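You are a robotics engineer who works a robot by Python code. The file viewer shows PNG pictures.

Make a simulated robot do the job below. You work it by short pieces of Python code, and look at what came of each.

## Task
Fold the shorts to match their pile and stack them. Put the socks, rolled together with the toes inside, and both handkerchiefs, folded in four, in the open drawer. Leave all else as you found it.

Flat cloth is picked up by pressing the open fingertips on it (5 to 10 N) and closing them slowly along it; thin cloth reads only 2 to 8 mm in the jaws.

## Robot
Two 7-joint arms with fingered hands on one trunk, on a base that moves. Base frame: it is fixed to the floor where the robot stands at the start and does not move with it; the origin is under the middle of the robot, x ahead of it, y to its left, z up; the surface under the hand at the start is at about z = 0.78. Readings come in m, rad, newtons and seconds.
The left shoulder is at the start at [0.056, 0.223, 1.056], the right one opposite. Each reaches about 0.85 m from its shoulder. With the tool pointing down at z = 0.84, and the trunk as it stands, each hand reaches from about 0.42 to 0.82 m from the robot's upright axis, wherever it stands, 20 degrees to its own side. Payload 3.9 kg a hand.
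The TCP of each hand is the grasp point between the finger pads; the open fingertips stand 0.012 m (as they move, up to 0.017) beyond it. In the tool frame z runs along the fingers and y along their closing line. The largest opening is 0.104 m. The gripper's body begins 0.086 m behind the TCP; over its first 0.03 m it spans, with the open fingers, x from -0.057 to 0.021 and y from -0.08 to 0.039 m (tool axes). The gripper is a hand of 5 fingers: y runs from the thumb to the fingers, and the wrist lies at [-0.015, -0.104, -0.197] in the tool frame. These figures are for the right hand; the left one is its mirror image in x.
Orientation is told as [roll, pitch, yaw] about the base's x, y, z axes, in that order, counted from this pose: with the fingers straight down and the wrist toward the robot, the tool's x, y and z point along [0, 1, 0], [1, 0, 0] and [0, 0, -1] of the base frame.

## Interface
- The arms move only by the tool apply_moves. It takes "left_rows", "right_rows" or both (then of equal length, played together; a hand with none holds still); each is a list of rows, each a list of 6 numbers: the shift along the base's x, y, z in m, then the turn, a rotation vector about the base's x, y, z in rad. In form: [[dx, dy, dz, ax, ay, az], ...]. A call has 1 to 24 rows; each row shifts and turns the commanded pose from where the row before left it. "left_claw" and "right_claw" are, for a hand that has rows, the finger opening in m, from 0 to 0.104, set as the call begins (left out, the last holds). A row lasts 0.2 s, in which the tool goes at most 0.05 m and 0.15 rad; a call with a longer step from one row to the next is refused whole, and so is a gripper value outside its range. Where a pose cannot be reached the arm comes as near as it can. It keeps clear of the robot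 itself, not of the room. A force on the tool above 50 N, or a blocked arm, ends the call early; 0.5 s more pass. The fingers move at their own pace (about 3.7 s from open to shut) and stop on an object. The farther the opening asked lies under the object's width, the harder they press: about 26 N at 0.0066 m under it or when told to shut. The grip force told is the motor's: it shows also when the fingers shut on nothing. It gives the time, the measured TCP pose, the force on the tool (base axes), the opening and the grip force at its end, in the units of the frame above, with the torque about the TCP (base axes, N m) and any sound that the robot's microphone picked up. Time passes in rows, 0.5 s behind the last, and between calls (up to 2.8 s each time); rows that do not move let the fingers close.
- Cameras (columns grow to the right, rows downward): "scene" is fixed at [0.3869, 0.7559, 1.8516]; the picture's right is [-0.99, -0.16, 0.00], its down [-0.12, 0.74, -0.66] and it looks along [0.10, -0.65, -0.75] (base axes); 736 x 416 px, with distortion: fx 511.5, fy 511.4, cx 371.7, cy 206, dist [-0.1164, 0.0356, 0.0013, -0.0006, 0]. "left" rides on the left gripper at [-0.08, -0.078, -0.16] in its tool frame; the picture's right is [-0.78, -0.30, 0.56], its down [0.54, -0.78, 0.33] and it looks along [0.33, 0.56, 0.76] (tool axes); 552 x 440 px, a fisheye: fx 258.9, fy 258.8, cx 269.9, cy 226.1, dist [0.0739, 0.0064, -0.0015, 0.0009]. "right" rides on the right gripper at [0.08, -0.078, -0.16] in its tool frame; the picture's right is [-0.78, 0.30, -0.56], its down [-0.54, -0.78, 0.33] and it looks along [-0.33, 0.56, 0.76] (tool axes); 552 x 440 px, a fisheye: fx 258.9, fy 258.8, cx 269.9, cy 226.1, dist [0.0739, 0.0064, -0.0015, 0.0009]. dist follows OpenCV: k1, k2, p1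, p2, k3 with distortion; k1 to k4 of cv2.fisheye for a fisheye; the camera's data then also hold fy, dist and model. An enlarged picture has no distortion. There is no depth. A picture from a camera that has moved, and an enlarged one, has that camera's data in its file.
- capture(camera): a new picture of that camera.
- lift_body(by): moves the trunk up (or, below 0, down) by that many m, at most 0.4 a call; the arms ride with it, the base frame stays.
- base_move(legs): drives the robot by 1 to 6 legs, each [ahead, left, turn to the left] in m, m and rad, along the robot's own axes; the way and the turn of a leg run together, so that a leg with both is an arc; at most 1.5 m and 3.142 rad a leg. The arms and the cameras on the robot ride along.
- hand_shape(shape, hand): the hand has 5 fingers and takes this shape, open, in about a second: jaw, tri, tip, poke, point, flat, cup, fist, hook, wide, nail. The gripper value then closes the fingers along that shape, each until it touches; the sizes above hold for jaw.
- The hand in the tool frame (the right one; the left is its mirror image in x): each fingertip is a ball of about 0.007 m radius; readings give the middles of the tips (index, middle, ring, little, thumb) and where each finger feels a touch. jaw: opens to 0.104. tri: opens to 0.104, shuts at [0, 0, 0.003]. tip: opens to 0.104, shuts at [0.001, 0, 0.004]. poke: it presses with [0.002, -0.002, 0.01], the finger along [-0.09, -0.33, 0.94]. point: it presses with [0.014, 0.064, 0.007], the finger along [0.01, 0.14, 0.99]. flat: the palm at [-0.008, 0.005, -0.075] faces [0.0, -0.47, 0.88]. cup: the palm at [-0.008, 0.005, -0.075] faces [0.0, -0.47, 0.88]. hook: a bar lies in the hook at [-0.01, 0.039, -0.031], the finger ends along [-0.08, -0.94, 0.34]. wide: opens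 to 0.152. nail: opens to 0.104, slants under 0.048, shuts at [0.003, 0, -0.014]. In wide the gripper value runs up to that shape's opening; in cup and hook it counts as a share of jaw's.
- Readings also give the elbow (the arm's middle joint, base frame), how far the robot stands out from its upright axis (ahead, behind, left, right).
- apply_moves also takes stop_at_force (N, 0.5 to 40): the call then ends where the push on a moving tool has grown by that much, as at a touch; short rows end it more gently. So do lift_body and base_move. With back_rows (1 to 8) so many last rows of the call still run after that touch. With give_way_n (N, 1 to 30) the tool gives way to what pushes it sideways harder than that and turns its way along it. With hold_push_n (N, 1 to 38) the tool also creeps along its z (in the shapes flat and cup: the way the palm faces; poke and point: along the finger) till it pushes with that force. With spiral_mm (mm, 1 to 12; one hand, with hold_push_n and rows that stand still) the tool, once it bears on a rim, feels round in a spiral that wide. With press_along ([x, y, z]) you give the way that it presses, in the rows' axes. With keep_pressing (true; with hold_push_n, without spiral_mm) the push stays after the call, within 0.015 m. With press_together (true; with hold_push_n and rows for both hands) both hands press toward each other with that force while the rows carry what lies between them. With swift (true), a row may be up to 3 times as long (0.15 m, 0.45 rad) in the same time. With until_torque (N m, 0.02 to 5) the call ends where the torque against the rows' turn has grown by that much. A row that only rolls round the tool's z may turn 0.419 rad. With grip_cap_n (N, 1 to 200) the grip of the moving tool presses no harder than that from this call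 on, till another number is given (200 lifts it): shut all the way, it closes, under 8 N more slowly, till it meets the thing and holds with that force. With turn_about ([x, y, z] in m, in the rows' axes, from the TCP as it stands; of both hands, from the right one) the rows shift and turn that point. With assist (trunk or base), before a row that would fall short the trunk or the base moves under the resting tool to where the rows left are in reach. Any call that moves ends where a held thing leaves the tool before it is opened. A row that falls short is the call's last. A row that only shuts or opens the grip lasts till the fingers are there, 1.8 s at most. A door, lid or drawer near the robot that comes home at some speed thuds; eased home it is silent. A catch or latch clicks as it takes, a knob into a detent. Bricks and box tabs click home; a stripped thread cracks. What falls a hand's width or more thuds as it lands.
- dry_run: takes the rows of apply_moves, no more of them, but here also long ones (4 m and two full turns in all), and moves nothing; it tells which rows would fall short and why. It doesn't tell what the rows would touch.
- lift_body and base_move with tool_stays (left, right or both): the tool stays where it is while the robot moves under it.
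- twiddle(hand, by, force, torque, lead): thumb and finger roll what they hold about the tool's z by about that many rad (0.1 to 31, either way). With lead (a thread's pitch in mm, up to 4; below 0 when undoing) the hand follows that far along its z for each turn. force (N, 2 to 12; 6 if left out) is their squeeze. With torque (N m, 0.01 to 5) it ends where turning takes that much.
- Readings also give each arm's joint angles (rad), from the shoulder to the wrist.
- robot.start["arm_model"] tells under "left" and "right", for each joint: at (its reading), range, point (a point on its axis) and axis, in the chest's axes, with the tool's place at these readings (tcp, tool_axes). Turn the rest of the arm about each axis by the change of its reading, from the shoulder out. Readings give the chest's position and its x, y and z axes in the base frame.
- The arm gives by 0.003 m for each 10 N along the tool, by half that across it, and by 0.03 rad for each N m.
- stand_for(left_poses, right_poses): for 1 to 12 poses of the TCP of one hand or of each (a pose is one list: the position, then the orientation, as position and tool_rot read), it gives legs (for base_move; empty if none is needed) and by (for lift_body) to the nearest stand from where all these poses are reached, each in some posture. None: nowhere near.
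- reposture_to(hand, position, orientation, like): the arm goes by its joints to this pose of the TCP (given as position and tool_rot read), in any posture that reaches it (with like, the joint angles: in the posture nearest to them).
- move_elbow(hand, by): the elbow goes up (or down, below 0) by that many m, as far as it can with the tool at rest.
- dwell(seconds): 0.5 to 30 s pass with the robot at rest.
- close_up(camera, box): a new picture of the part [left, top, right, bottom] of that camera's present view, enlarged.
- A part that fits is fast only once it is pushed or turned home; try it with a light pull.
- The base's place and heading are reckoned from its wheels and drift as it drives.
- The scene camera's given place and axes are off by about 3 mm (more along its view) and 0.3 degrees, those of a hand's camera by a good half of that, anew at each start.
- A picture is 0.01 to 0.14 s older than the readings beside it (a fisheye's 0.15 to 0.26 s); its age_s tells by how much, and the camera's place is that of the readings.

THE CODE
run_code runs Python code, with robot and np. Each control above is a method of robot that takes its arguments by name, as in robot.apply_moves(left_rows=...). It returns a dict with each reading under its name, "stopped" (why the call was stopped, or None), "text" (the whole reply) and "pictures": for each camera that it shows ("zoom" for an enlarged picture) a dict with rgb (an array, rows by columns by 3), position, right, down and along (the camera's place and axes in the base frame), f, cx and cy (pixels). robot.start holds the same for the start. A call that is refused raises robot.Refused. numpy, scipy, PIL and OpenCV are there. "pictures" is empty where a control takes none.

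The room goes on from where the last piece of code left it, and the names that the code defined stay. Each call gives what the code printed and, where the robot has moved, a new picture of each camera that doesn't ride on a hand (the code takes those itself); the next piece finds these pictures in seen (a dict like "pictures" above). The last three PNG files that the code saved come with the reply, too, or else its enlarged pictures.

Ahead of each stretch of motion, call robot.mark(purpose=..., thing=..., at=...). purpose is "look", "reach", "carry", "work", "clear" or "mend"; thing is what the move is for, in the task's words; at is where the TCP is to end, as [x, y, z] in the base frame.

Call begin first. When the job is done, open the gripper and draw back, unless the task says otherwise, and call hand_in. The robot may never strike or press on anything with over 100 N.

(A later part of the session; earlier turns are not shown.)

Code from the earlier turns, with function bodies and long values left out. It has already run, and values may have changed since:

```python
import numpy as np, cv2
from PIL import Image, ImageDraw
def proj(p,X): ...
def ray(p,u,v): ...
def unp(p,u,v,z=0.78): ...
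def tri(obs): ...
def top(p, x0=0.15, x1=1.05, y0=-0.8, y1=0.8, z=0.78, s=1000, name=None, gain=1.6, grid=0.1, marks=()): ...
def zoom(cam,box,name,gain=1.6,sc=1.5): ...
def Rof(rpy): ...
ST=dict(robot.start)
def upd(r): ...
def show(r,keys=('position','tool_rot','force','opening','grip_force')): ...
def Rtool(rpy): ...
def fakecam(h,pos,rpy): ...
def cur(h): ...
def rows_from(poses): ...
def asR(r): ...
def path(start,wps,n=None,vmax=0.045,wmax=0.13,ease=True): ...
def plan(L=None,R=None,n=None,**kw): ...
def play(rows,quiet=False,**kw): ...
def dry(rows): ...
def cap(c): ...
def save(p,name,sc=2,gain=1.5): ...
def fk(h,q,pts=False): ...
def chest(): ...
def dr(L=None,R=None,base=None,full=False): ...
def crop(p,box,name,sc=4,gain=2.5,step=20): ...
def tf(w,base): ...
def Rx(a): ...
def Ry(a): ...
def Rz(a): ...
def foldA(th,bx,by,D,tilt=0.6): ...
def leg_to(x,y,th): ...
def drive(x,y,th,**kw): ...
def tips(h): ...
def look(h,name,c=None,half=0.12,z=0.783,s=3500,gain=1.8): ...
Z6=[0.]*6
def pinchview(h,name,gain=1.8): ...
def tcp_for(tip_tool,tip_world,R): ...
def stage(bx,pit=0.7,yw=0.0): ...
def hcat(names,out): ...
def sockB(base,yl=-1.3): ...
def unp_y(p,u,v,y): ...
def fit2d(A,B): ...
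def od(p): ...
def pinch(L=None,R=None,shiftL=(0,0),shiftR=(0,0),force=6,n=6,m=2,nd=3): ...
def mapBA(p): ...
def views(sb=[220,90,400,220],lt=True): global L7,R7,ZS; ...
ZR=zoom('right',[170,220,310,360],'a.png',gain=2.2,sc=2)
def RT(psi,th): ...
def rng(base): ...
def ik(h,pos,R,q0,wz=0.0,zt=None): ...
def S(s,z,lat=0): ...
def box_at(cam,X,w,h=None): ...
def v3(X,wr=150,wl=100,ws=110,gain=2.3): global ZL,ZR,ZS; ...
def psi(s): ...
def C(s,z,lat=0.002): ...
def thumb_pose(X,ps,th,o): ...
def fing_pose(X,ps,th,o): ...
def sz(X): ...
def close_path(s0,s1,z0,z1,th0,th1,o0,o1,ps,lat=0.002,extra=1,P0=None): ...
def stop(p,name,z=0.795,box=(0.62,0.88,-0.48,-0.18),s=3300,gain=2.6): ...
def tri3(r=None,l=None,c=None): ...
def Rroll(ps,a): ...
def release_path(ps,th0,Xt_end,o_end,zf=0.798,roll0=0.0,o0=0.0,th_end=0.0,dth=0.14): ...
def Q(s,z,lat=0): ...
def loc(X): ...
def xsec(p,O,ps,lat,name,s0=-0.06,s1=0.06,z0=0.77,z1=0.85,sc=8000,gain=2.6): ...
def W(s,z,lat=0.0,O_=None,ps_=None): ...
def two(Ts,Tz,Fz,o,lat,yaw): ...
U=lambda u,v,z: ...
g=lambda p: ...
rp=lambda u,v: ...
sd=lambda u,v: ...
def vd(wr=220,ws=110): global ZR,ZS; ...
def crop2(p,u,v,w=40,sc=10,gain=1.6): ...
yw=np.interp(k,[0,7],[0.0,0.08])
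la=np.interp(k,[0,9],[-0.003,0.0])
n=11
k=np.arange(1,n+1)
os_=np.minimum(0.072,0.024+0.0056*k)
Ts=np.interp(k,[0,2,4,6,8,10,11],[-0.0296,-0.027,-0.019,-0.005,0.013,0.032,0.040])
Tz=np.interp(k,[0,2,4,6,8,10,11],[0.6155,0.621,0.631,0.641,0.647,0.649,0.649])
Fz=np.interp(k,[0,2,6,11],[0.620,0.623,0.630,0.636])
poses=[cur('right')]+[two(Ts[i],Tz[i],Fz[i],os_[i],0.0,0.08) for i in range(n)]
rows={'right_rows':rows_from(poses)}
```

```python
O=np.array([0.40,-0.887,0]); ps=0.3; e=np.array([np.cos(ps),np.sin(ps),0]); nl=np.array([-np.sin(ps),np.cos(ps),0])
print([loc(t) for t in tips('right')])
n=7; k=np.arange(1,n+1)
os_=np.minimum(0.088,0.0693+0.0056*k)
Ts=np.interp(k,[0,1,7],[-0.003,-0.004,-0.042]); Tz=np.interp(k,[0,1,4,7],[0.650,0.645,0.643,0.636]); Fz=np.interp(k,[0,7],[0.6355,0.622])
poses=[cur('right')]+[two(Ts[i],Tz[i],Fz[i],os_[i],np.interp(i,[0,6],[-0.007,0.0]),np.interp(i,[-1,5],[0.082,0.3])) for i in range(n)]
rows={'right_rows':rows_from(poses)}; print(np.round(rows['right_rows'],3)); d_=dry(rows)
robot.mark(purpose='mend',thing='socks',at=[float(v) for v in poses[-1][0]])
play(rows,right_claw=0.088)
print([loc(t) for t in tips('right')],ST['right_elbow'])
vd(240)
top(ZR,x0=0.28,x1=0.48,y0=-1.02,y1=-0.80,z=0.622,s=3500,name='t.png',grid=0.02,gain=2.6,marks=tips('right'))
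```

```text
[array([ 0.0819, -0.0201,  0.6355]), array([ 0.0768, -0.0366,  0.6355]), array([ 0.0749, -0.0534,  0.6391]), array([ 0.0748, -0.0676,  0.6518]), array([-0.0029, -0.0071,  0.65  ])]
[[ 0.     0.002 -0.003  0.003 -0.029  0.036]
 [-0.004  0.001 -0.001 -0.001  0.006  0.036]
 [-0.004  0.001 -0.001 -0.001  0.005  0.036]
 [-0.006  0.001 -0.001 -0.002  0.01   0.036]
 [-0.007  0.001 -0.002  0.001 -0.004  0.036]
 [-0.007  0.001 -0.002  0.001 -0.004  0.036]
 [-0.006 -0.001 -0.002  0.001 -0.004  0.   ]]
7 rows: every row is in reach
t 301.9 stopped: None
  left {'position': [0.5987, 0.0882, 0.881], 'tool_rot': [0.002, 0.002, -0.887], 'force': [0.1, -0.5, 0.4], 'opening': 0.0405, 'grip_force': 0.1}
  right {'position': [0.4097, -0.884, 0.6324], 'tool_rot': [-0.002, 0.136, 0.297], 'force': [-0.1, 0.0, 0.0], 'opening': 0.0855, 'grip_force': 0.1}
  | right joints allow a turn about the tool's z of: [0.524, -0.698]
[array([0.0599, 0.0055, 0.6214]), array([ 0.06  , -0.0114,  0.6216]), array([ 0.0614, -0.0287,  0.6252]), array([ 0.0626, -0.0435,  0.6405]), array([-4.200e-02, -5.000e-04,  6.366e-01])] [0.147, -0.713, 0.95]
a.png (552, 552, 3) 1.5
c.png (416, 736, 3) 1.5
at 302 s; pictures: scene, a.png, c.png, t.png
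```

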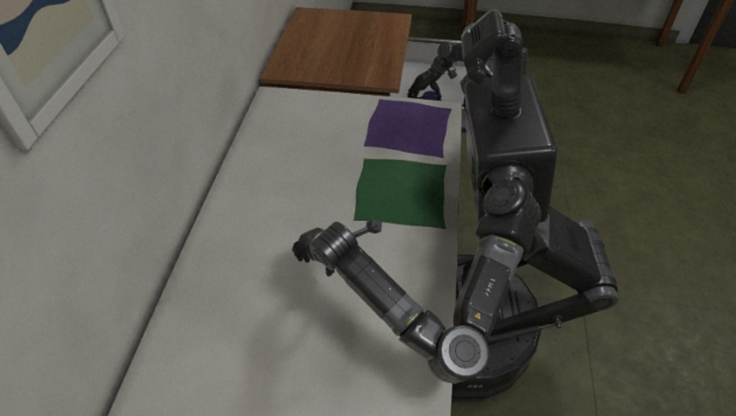

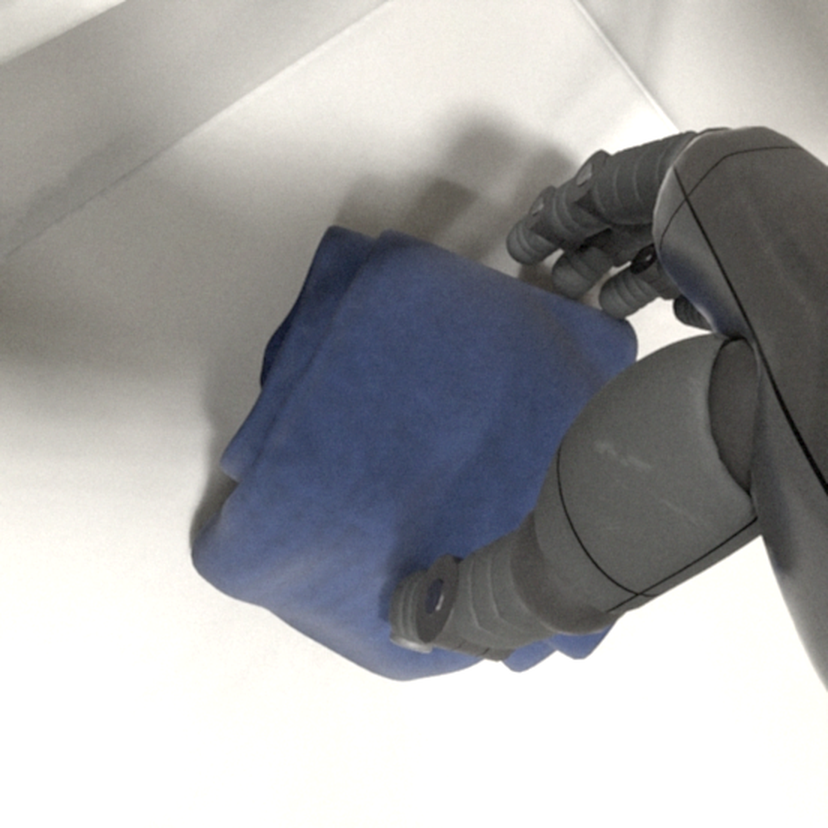

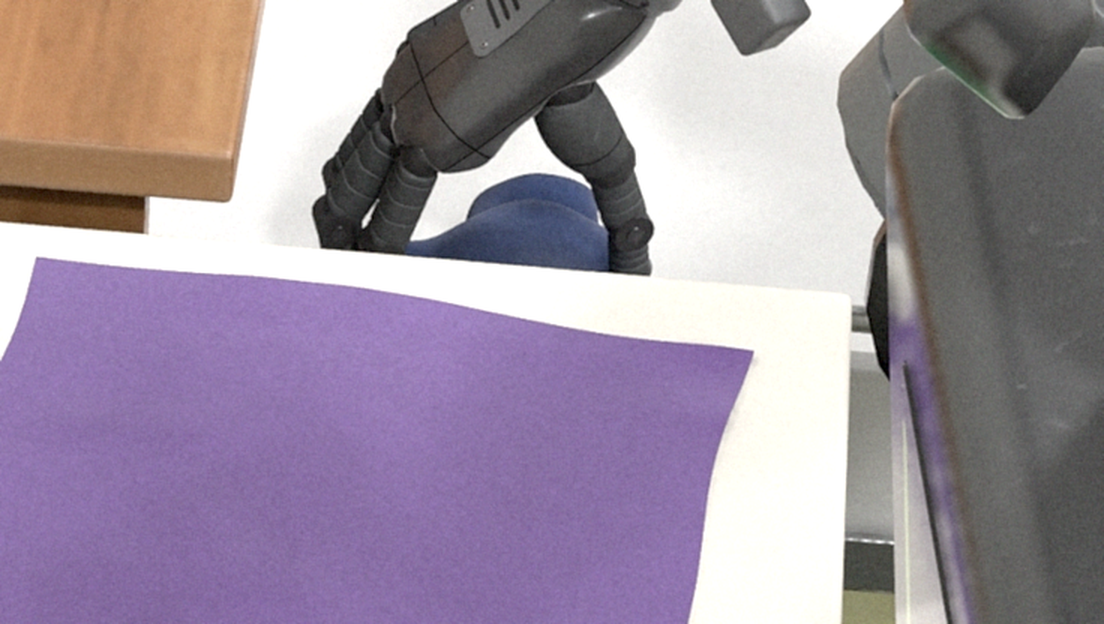

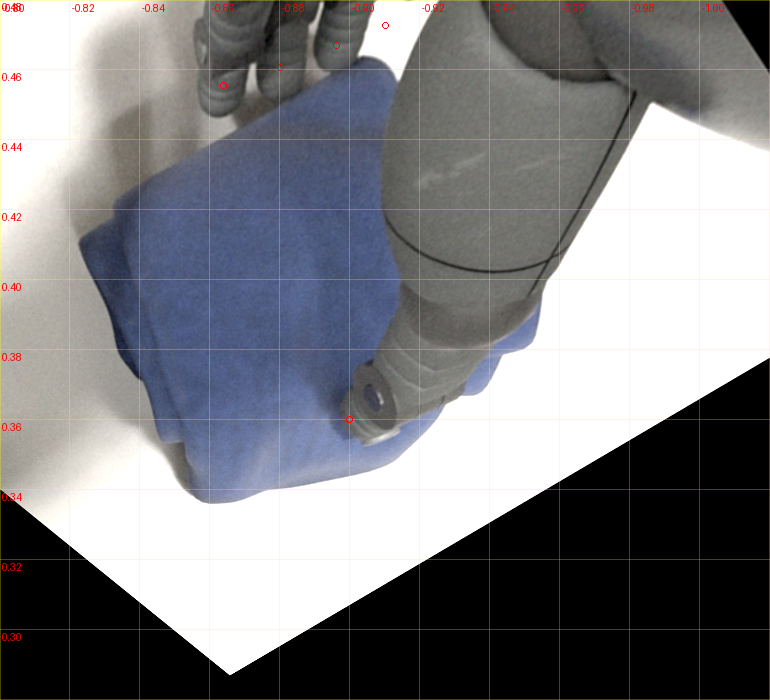

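```python
def zc(cam,X,w,gain=3.5,n=4):
    b=box_at(cam,X,w); a=np.mean([robot.close_up(camera=cam,box=b)['pictures']['zoom']['rgb'].astype(float) for _ in range(n)],0)
    return (255*np.clip(a/255.*gain,0,1)**0.8).astype(np.uint8)
a=zc('right',[0.355,-0.865,0.625],80); b=zc('right',[0.42,-0.85,0.62],80)
Image.fromarray(np.hstack([a,b])).resize((1800,900),Image.LANCZOS).save('a.png')
```

```text
at 302 s; pictures: a.png
```

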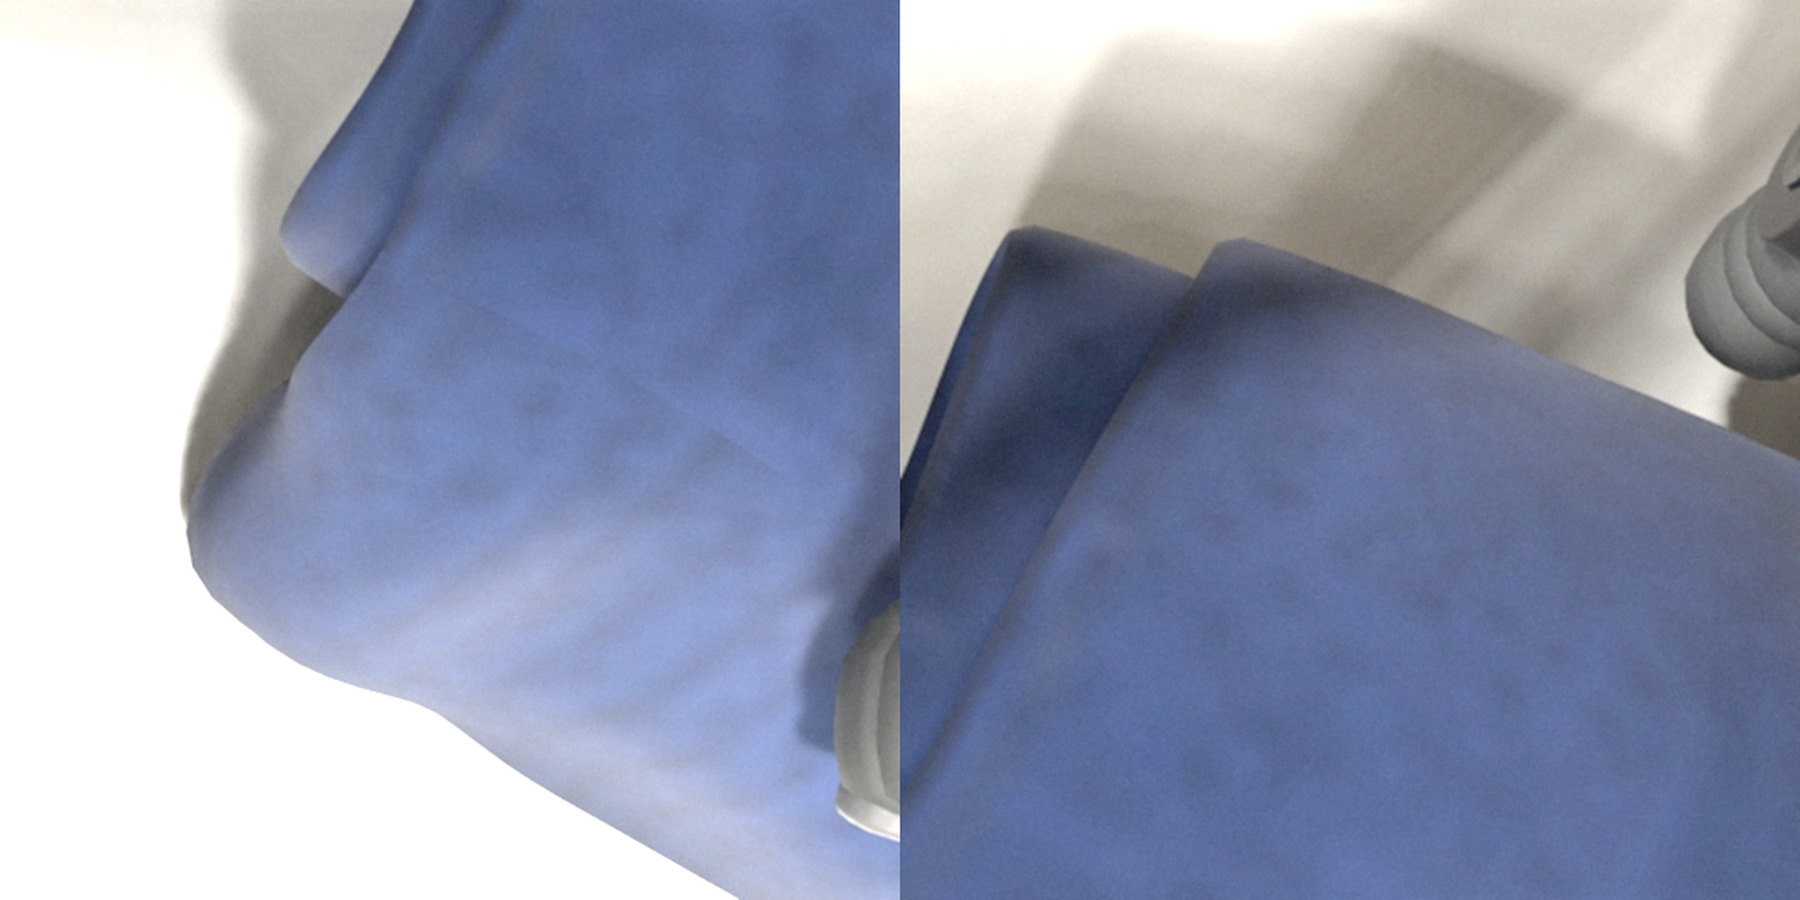

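```python
n=12; k=np.arange(1,n+1)
os_=np.maximum(0.014,0.0855-0.0059*k)
Ts=np.interp(k,[0,3,12],[-0.042,-0.040,-0.024]); Tz=np.interp(k,[0,3,12],[0.6366,0.629,0.627]); Fz=np.interp(k,[0,2,9,12],[0.621,0.613,0.6135,0.616])
poses=[cur('right')]+[two(Ts[i],Tz[i],Fz[i],os_[i],-0.002,0.3) for i in range(n)]
rows={'right_rows':rows_from(poses)}; print(np.round(rows['right_rows'],3)); d_=dry(rows)
robot.mark(purpose='mend',thing='socks',at=[float(v) for v in poses[-1][0]])
play(rows,right_claw=0.012)
print([loc(t) for t in tips('right')],ST['right_elbow'])
vd(220)
```

```text
[[-0.004 -0.003 -0.003 -0.011  0.044  0.003]
 [-0.002 -0.001 -0.003 -0.009  0.028  0.   ]
 [-0.002 -0.001 -0.001  0.005 -0.016 -0.   ]
 [-0.001 -0.    -0.    -0.003  0.011  0.   ]
 [-0.001 -0.    -0.    -0.004  0.012  0.   ]
 [-0.001 -0.    -0.    -0.005  0.015 -0.   ]
 [-0.001 -0.    -0.    -0.006  0.018  0.   ]
 [-0.001 -0.    -0.    -0.007  0.022  0.   ]
 [-0.001 -0.    -0.    -0.009  0.027  0.   ]
 [-0.001 -0.     0.    -0.005  0.017  0.   ]
 [-0.001 -0.     0.    -0.007  0.023  0.   ]
 [-0.001 -0.     0.    -0.01   0.032  0.   ]]
12 rows: every row is in reach
t 305.6 stopped: None
  left {'position': [0.5988, 0.0883, 0.8809], 'tool_rot': [0.002, 0.002, -0.887], 'force': [0.3, -0.5, 0.2], 'opening': 0.0405, 'grip_force': 0.1}
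  right {'position': [0.3919, -0.8916, 0.6246], 'tool_rot': [0.003, 0.377, 0.305], 'force': [0.0, 0.2, 0.7], 'opening': 0.0092, 'grip_force': 0.9}
  | right joints allow a turn about the tool's z of: [2.269, -0.698]
[array([0.0007, 0.0041, 0.6158]), array([-3.000e-04, -1.450e-02,  6.164e-01]), array([-0.0048, -0.0307,  0.6221]), array([ 3.000e-04, -4.480e-02,  6.333e-01]), array([-0.0315, -0.002 ,  0.6298])] [0.17, -0.729, 0.978]
a.png (552, 552, 3) 1.5
c.png (416, 736, 3) 1.5
at 306 s; pictures: scene, a.png, c.png
```

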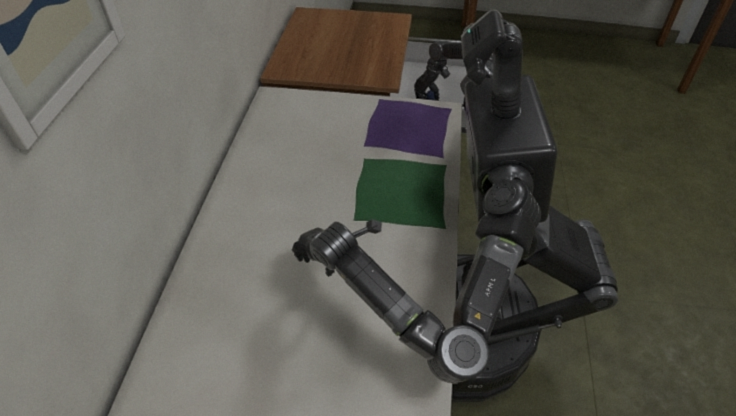

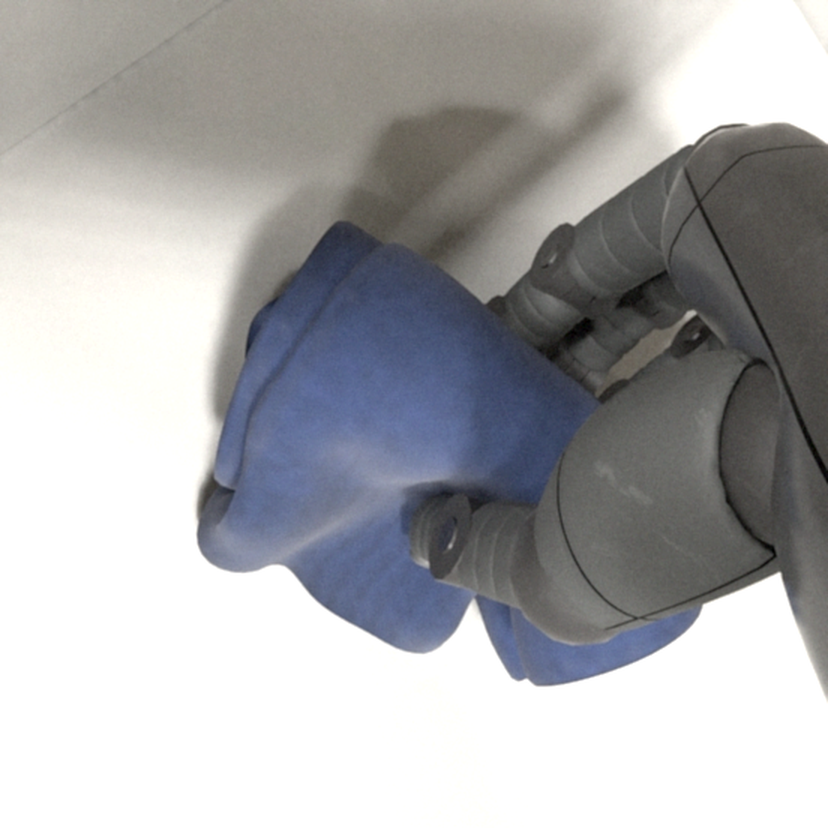

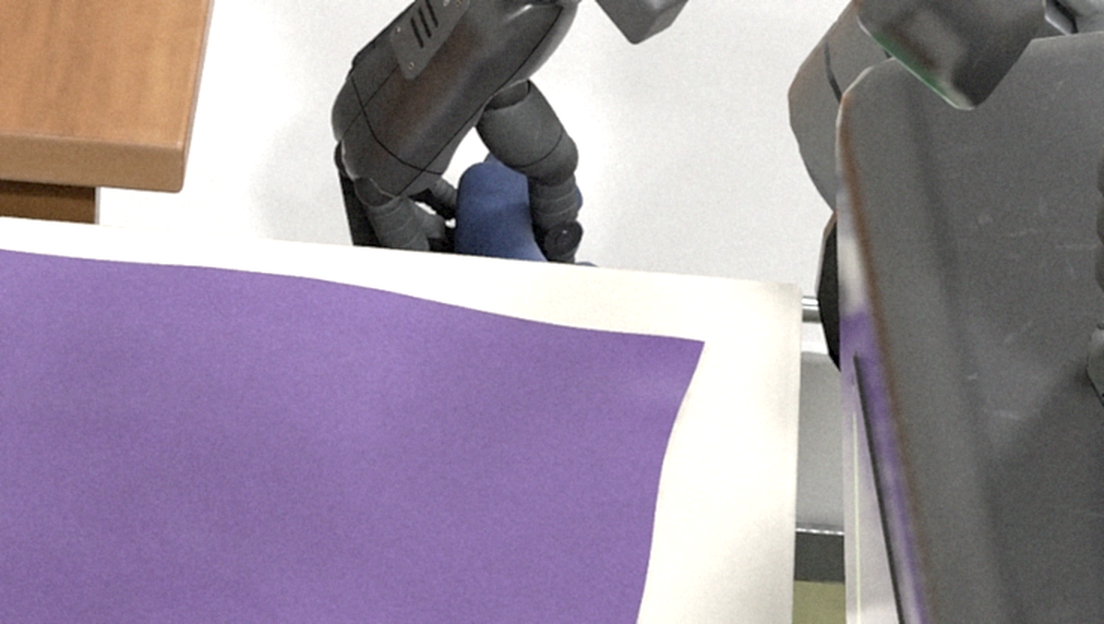

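```python
wp=[((0.398,-0.890,0.650),RT(0.28,0.25)),((0.42,-0.888,0.668),RT(0.22,-0.05)),((0.44,-0.888,0.664),RT(0.18,-0.32))]
rows=plan(R=wp,vmax=0.014,wmax=0.12); rows['right_rows']=[Z6]*2+rows['right_rows']; d_=dry(rows)
robot.mark(purpose='mend',thing='socks',at=[0.41,-0.893,0.624])
play(rows,right_claw=0.0)
print(tips('right').round(3),ST['right_elbow'])
vd(220,90)
```

```text
10 rows: every row is in reach
t 308.5 stopped: None
  left {'position': [0.5985, 0.0883, 0.8811], 'tool_rot': [0.002, 0.002, -0.887], 'force': [0.3, -0.3, 0.3], 'opening': 0.0405, 'grip_force': 0.1}
  right {'position': [0.4397, -0.888, 0.6645], 'tool_rot': [-0.002, -0.318, 0.176], 'force': [0.3, -0.4, -0.1], 'opening': 0.0, 'grip_force': 25.9}
  | right joints allow a turn about the tool's z of: [0.698, -1.047]
[[ 0.448 -0.88   0.661]
 [ 0.451 -0.9    0.662]
 [ 0.447 -0.915  0.665]
 [ 0.445 -0.93   0.676]
 [ 0.423 -0.891  0.655]] [0.132, -0.679, 0.895]
a.png (552, 552, 3) 1.5
c.png (416, 736, 3) 1.5
at 311 s; pictures: scene, a.png, c.png
```

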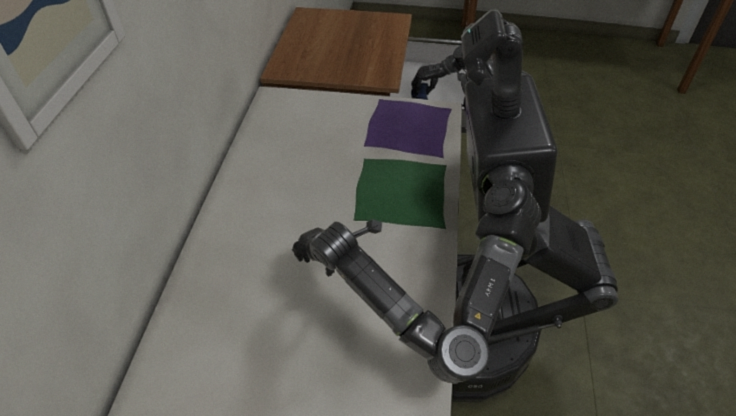

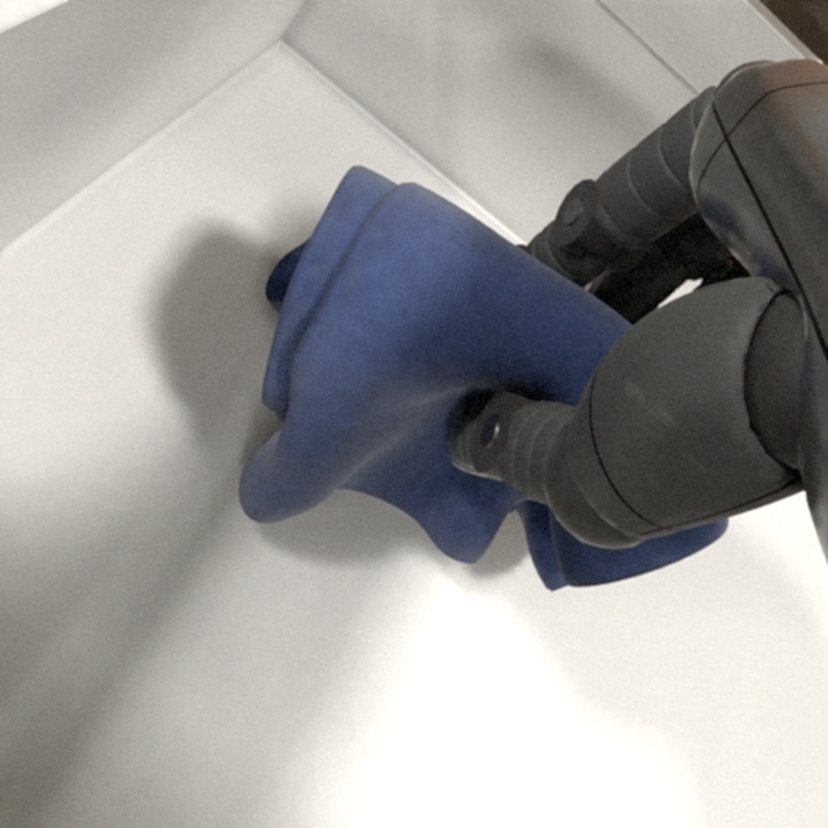

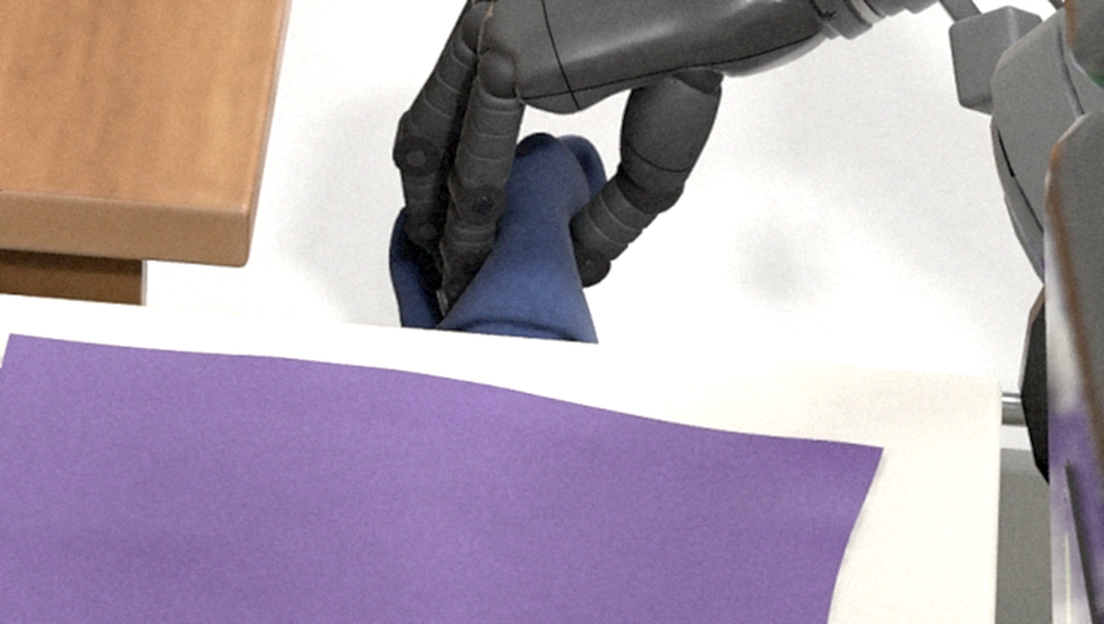

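```python
p0,_=cur('right'); ee=np.array([np.cos(0.18),np.sin(0.18),0])
seq=[(0.003,-0.006,-0.32),(0.009,-0.012,-0.32),(0.017,-0.018,-0.31),(0.025,-0.025,-0.29),(0.032,-0.032,-0.26),(0.038,-0.038,-0.23),(0.041,-0.042,-0.2)]
poses=[cur('right')]+[(p0-ee*a+[0,0,b],RT(0.176,t)) for a,b,t in seq]
rows={'right_rows':rows_from(poses)}; d_=dry(rows)
play(rows,right_claw=0.014)
print(tips('right').round(3),ST['right_elbow'])
vd(220,90)
```

```text
7 rows: every row is in reach
t 315.6 stopped: None
  left {'position': [0.5984, 0.0891, 0.8808], 'tool_rot': [0.0, 0.002, -0.887], 'force': [0.2, -0.7, 0.2], 'opening': 0.0405, 'grip_force': 0.0}
  right {'position': [0.4004, -0.8947, 0.6256], 'tool_rot': [-0.002, -0.206, 0.176], 'force': [1.8, 0.2, 5.1], 'opening': 0.0164, 'grip_force': 14.5}
  | right joints allow a turn about the tool's z of: [0.698, -0.698]
[[ 0.417 -0.887  0.626]
 [ 0.419 -0.902  0.625]
 [ 0.418 -0.919  0.628]
 [ 0.417 -0.934  0.64 ]
 [ 0.389 -0.896  0.621]] [0.132, -0.678, 0.894]
a.png (552, 552, 3) 1.5
c.png (416, 736, 3) 1.5
at 316 s; pictures: scene, a.png, c.png
```

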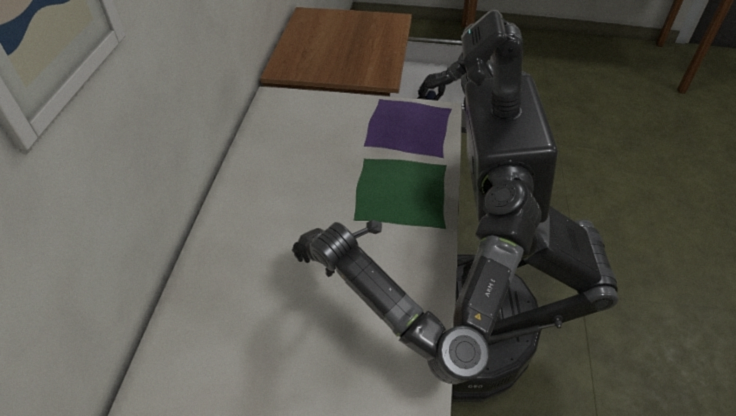

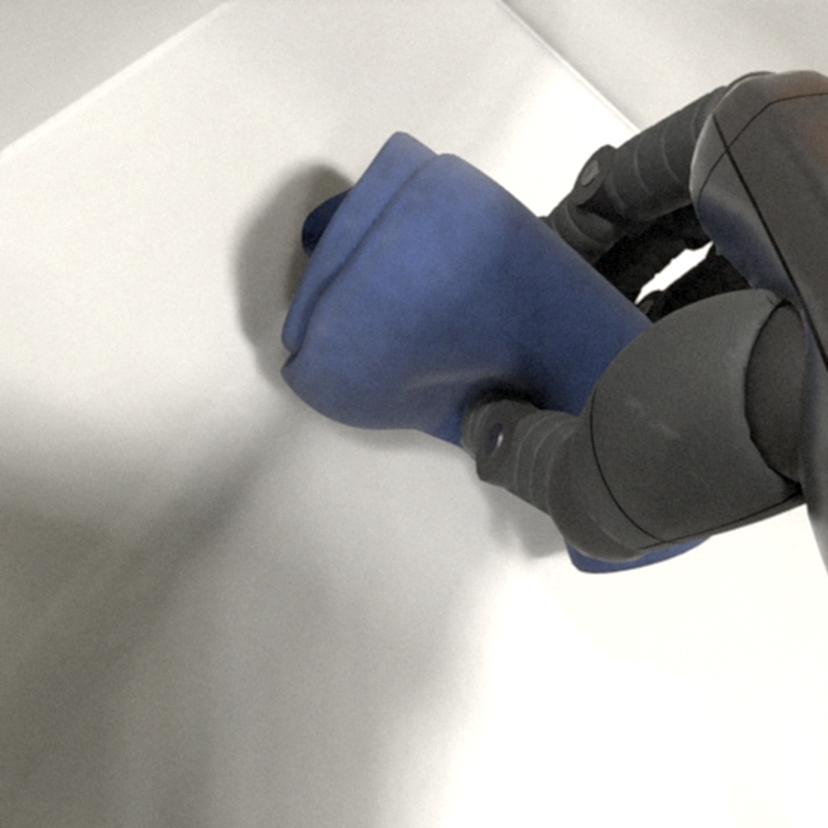

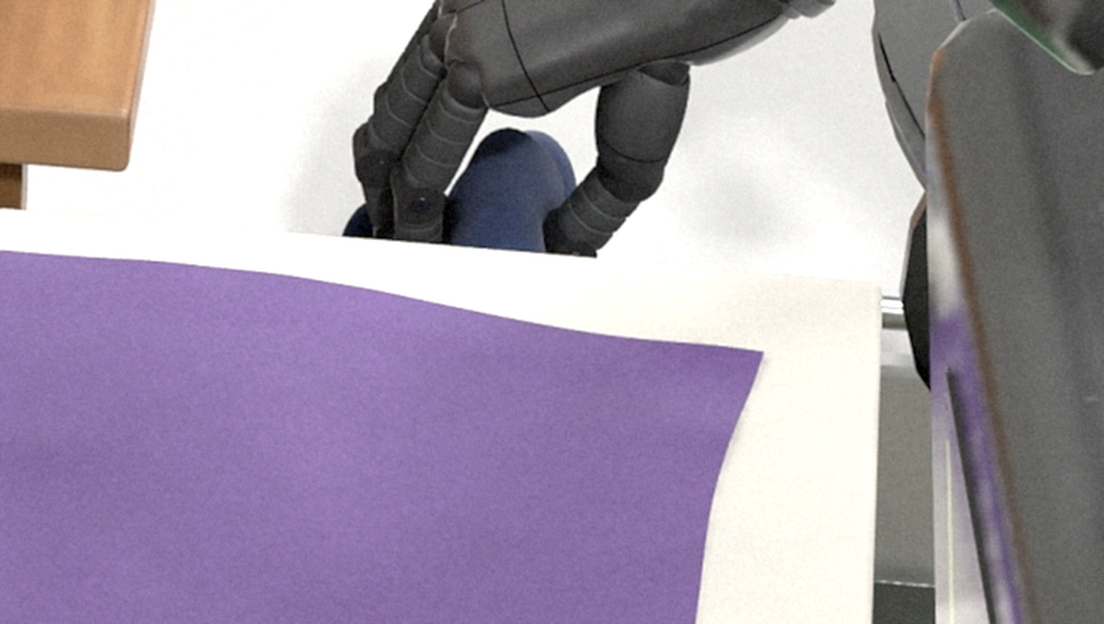

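```python
X0=tips('right')[4]; O=np.array([X0[0],X0[1],0]); ps=0.176; e=np.array([np.cos(ps),np.sin(ps),0]); nl=np.array([-np.sin(ps),np.cos(ps),0])
n=13; k=np.arange(1,n+1)
os_=np.minimum(0.088,0.0164+0.0056*k)
Ts=np.interp(k,[0,6,13],[0,0.0,-0.006]); Tz=np.interp(k,[0,2,8,13],[0.621,0.623,0.626,0.634]); Fz=np.interp(k,[0,2,6,13],[0.627,0.632,0.637,0.642])
poses=[cur('right')]+[two(Ts[i],Tz[i],Fz[i],os_[i],0.0,0.176) for i in range(n)]
rows={'right_rows':rows_from(poses)}; print(np.round(rows['right_rows'],3)); d_=dry(rows)
robot.mark(purpose='clear',thing='socks',at=[float(v) for v in poses[-1][0]])
play(rows,right_claw=0.088)
print(tips('right').round(3),ST['right_elbow'])
vd(240,90)
top(ZR,x0=0.32,x1=0.52,y0=-1.02,y1=-0.80,z=0.622,s=3500,name='t.png',grid=0.02,gain=2.6,marks=tips('right'))
```

```text
[[ 0.005  0.002  0.004  0.002  0.002  0.   ]
 [ 0.003  0.     0.002  0.002 -0.009 -0.   ]
 [ 0.003  0.     0.001 -0.002  0.009  0.   ]
 [ 0.003  0.     0.001 -0.001  0.007 -0.   ]
 [ 0.003  0.     0.001 -0.001  0.006  0.   ]
 [ 0.003  0.     0.001 -0.001  0.005  0.   ]
 [ 0.002  0.     0.001 -0.002  0.012  0.   ]
 [ 0.002  0.     0.001 -0.002  0.01   0.   ]
 [ 0.002  0.     0.001 -0.004  0.022  0.   ]
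 [ 0.002  0.     0.001 -0.003  0.019  0.   ]
 [ 0.002  0.     0.001 -0.003  0.017 -0.   ]
 [ 0.002  0.     0.001 -0.003  0.015  0.   ]
 [ 0.001  0.     0.001 -0.002  0.012  0.   ]]
13 rows: every row is in reach
t 318.6 stopped: None
  left {'position': [0.5987, 0.0883, 0.881], 'tool_rot': [0.002, 0.002, -0.887], 'force': [0.2, -0.6, 0.1], 'opening': 0.0405, 'grip_force': 0.2}
  right {'position': [0.4319, -0.8885, 0.6384], 'tool_rot': [0.002, -0.073, 0.176], 'force': [0.0, -0.1, -0.2], 'opening': 0.0871, 'grip_force': 0.1}
  | right joints allow a turn about the tool's z of: [0.524, -0.873]
[[ 0.481 -0.874  0.638]
 [ 0.484 -0.891  0.638]
 [ 0.487 -0.907  0.642]
 [ 0.488 -0.922  0.658]
 [ 0.381 -0.898  0.631]] [0.139, -0.695, 0.917]
a.png (552, 552, 3) 1.5
c.png (416, 736, 3) 1.5
at 319 s; pictures: scene, a.png, c.png, t.png
```

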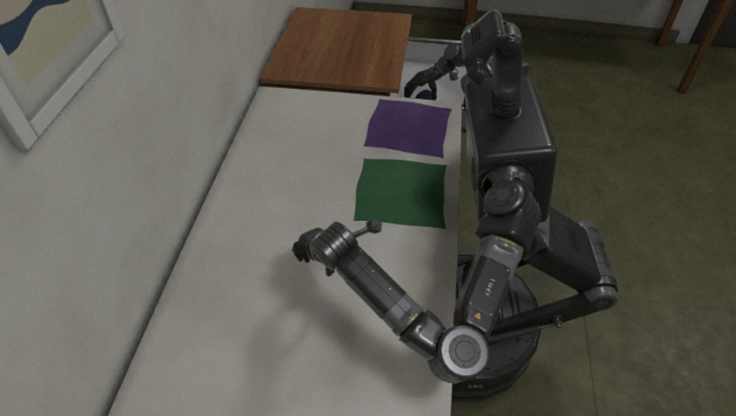

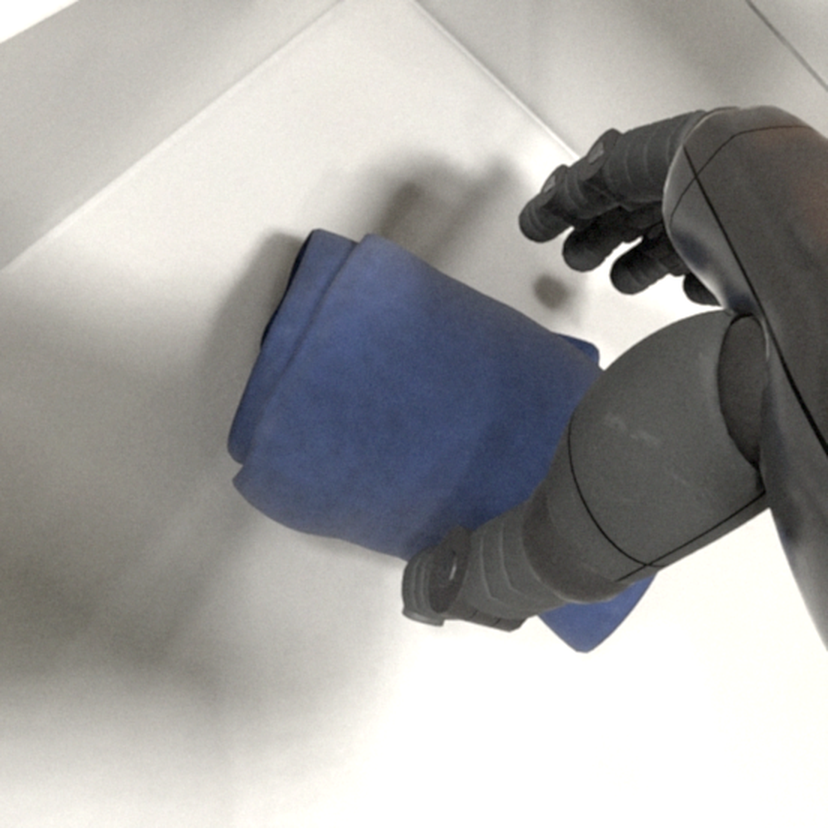

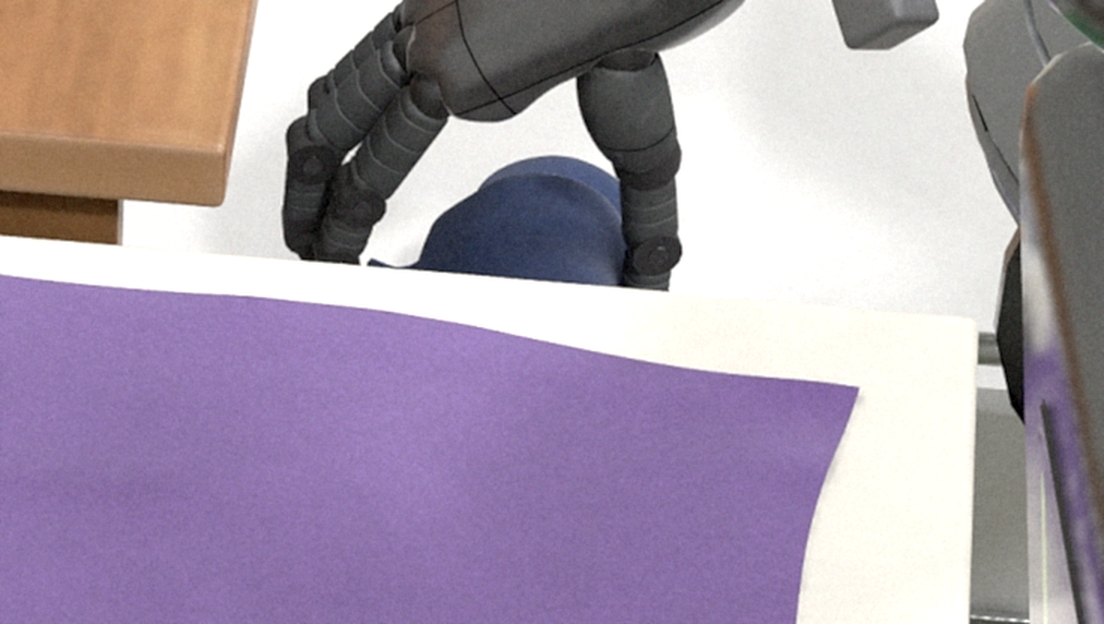

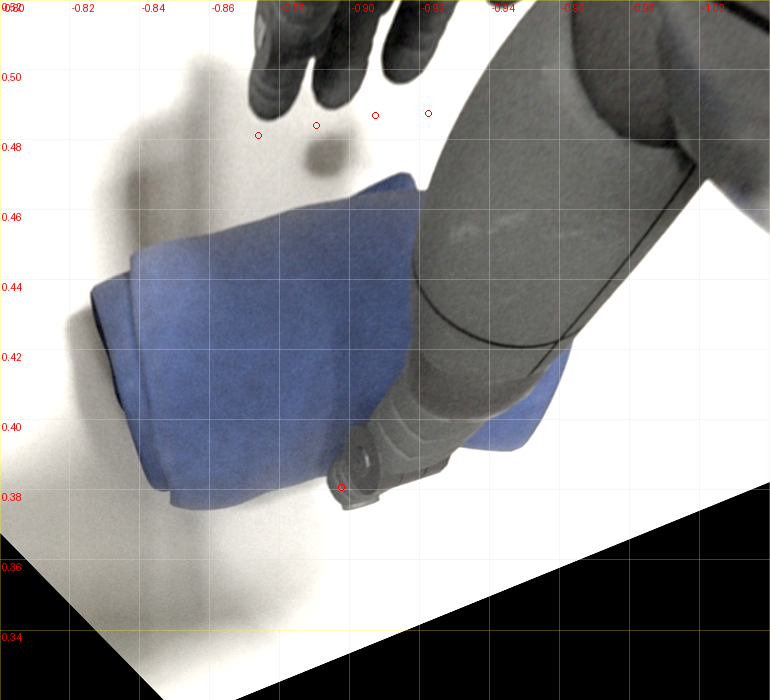

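```python
I0=RT(0,0)
pre_R=[((0.41,-0.89,0.88),RT(0.1,0),None),((0.64,-0.42,0.90),RT(0.13,0),None)]
pre_L=[(cur('left')[0],cur('left')[1],None),((0.63,-0.10,0.90),RT(0.13,0),None)]
def test_stand(b):
    out=[]
    for nm,yc in(('purple',-0.548),('green',-0.26)):
        R_=[((0.447,yc-0.106,0.795),I0),((0.43,yc-0.106,0.94),I0),((0.56,yc-0.106,0.805),RT(0,0.65))]
        L_=[((0.447,yc+0.106,0.795),I0),((0.43,yc+0.106,0.94),I0),((0.56,yc+0.106,0.805),RT(0,0.65))]
        out.append(nm+' 2h: '+dr(L=pre_L+L_,R=pre_R+R_,base=b)[:260])
    return out
for b in[(-0.03,-0.42,0),(-0.08,-0.42,0),(-0.08,-0.48,0.1)]:
    print(b); [print('  ',o) for o in test_stand(b)]
```

```text
(-0.03, -0.42, 0)
   purple 2h: every row is in reach
   green 2h: every row is in reach
(-0.08, -0.42, 0)
   purple 2h: left hand would fall short: row 5 (row 5: the arm is stretched; short by 0.022 m and 0.07 rad; the last pose is in reach with the trunk moved by -0.1 m; with assist the robot looks for a place from which the rows are in reach)
   green 2h: right hand would fall short: row 5 (row 5: the arm is stretched; short by 0.032 m and 0.105 rad; the last pose is in reach with the trunk moved by -0.15 m; with assist the robot looks for a place from which the rows are in reach)
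(-0.08, -0.48, 0.1)
   purple 2h: left hand would fall short: row 5 (row 5: the arm is stretched; short by 0.025 m and 0.087 rad; the last pose is in reach with the trunk moved by -0.1 m; with assist the robot looks for a place from which the rows are in reach)
   green 2h: left hand would fall short: row 5 (row 5: the arm is stretched; short by 0.017 m and 0.052 rad; the last pose is in reach with the trunk moved by -0.05 m; with assist the robot looks for a place from which the rows are in reach) | right hand would fall short:
at 319 s; pictures: scene
```

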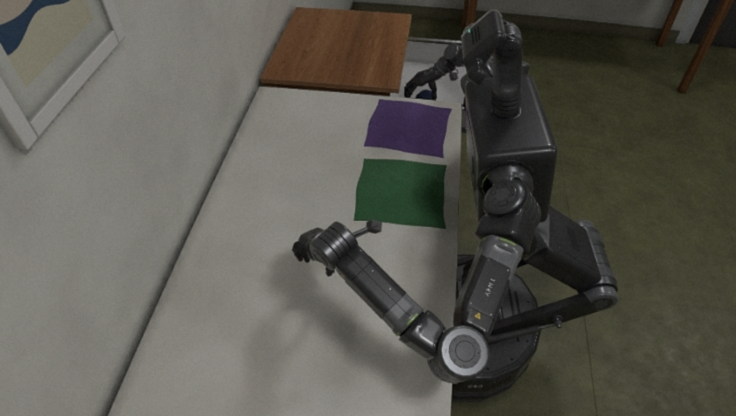

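```python
def lay(x0,y0,psi,L=0.14):
    ee=np.array([np.cos(psi),np.sin(psi),0]); P=np.array([x0,y0,0.0])
    return [(P+[0,0,0.93],RT(psi,0)),(P+[0,0,0.735],RT(psi,0.1)),(P+ee*L+[0,0,0.622],RT(psi,0.62)),(P+ee*(L+0.02)+[0,0,0.62],RT(psi,0.05))]
for b in[(-0.03,-0.42,0),(-0.02,-0.45,0)]:
  print(b)
  for yc in(-0.548,-0.26):
    pk=[((0.49,yc,0.90),RT(1.57,0)),((0.49,yc,0.795),RT(1.57,0)),((0.49,yc,0.95),RT(1.57,0))]
    print(' pinch',yc,dr(R=pre_R+pk,base=b)[:200])
  for nm,a in dict(A=(0.20,-1.10,0),A2=(0.20,-1.05,0),A3=(0.25,-1.10,0),B=(0.26,-0.83,-1.57),C=(0.26,-1.01,-1.57),D=(0.39,-1.01,-1.57),E=(0.19,-0.89,0)).items():
    print(' ',nm,dr(R=pre_R+pk+[((0.42,-0.72,0.95),RT(a[2]*0.5+0.3,0))]+lay(*a),base=b)[:230])
```

```text
(-0.03, -0.42, 0)
 pinch -0.548 every row is in reach
 pinch -0.26 every row is in reach
  A every row is in reach
  A2 every row is in reach
  A3 right hand would fall short: row 9, 10 (row 9: the arm is stretched; short by 0.02 m and 0.052 rad; another posture of the arm reaches the last pose; with assist the robot looks for a place from which the rows are in reach)
  B right hand would fall short: row 7, 8 (row 7: joint 1, 3, 6 at its end (1 is at the shoulder); short by 0.024 m and 0.122 rad; another posture of the arm reaches the last pose; with assist the robot looks for a place from which th
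  C every row is in reach
  D right hand would fall short: row 9, 10 (row 9: the arm is stretched; short by 0.034 m and 0.105 rad; another posture of the arm reaches the last pose; with assist the robot looks for a place from which the rows are in reach)
  E every row is in reach
(-0.02, -0.45, 0)
 pinch -0.548 every row is in reach
 pinch -0.26 every row is in reach
  A every row is in reach
  A2 every row is in reach
  A3 every row is in reach
  B right hand would fall short: row 7, 8 (row 7: joint 4, 6 at its end (1 is at the shoulder); short by 0.026 m and 0.14 rad; another posture of the arm reaches the last pose; with assist the robot looks for a place from which the ro
  C every row is in reach
  D right hand would fall short: row 9 (row 9: the arm is stretched; short by 0.012 m and 0.035 rad; another posture of the arm reaches the last pose; with assist the robot looks for a place from which the rows are in reach)
  E every row is in reach
at 319 s; pictures: scene
```

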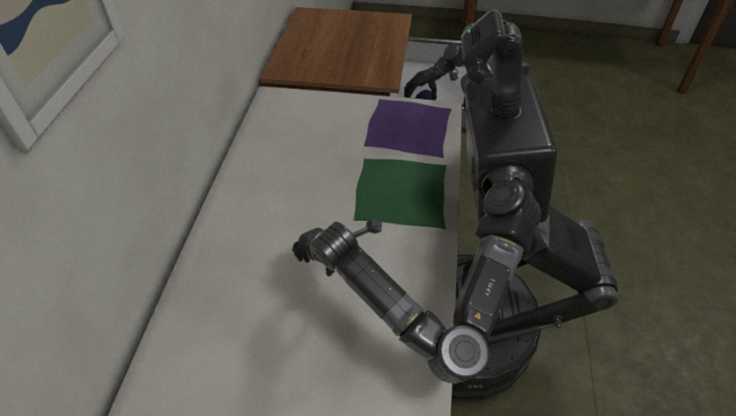

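```python
B1=(-0.02,-0.44,0.0)
print(test_stand(B1))
def rel(p,R_):  # pose wanted after the drive -> pose now
    return tf((p,R_),B1)
Rp=rel((0.43,-0.655,0.89),I0); Lp=rel((0.43,-0.43,0.89),I0); print(Rp[0],Lp[0])
p0,_=cur('right')
rows=plan(R=[(p0+[-0.012,0,0.06],RT(0.176,-0.04)),((0.405,-0.875,0.83),RT(0.17,0)),((0.47,-0.72,0.90),RT(0.15,0)),Rp],L=[Lp],vmax=0.045,wmax=0.12)
d_=dry(rows); n=len(rows['right_rows'])
robot.mark(purpose='clear',thing='socks',at=[0.405,-0.875,0.83])
r=upd(robot.apply_moves(right_rows=rows['right_rows'][:5],left_rows=rows['left_rows'][:5])); show(r)
ZK=zoom('right',box_at('right',[0.425,-0.89,0.625],130),'a.png',gain=2.2)
ZS=zoom('scene',box_at('scene',[0.425,-0.90,0.65],70,40),'c.png',gain=2.2,sc=1.3)
rest={k_:v[5:] for k_,v in rows.items()}
```

```text
['purple 2h: every row is in reach', 'green 2h: every row is in reach']
[ 0.64817419 -0.36615044  0.89      ] [ 0.61900651 -0.14304902  0.89      ]
20 rows: every row is in reach
t 320.8 stopped: None
  left {'position': [0.6055, 0.035, 0.8807], 'tool_rot': [0.002, 0.002, -0.644], 'force': [0.4, -0.7, 0.5], 'opening': 0.0405, 'grip_force': 0.1}
  right {'position': [0.4051, -0.8767, 0.8226], 'tool_rot': [-0.003, -0.005, 0.175], 'force': [-0.1, -0.1, -0.2], 'opening': 0.0871, 'grip_force': 0.0}
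  | left joints allow a turn about the tool's z of: [3.316, -2.618]
  | right joints allow a turn about the tool's z of: [3.491, -2.269]
a.png (552, 552, 3) 1.5
c.png (416, 736, 3) 1.3
at 321 s; pictures: scene, a.png, c.png
```

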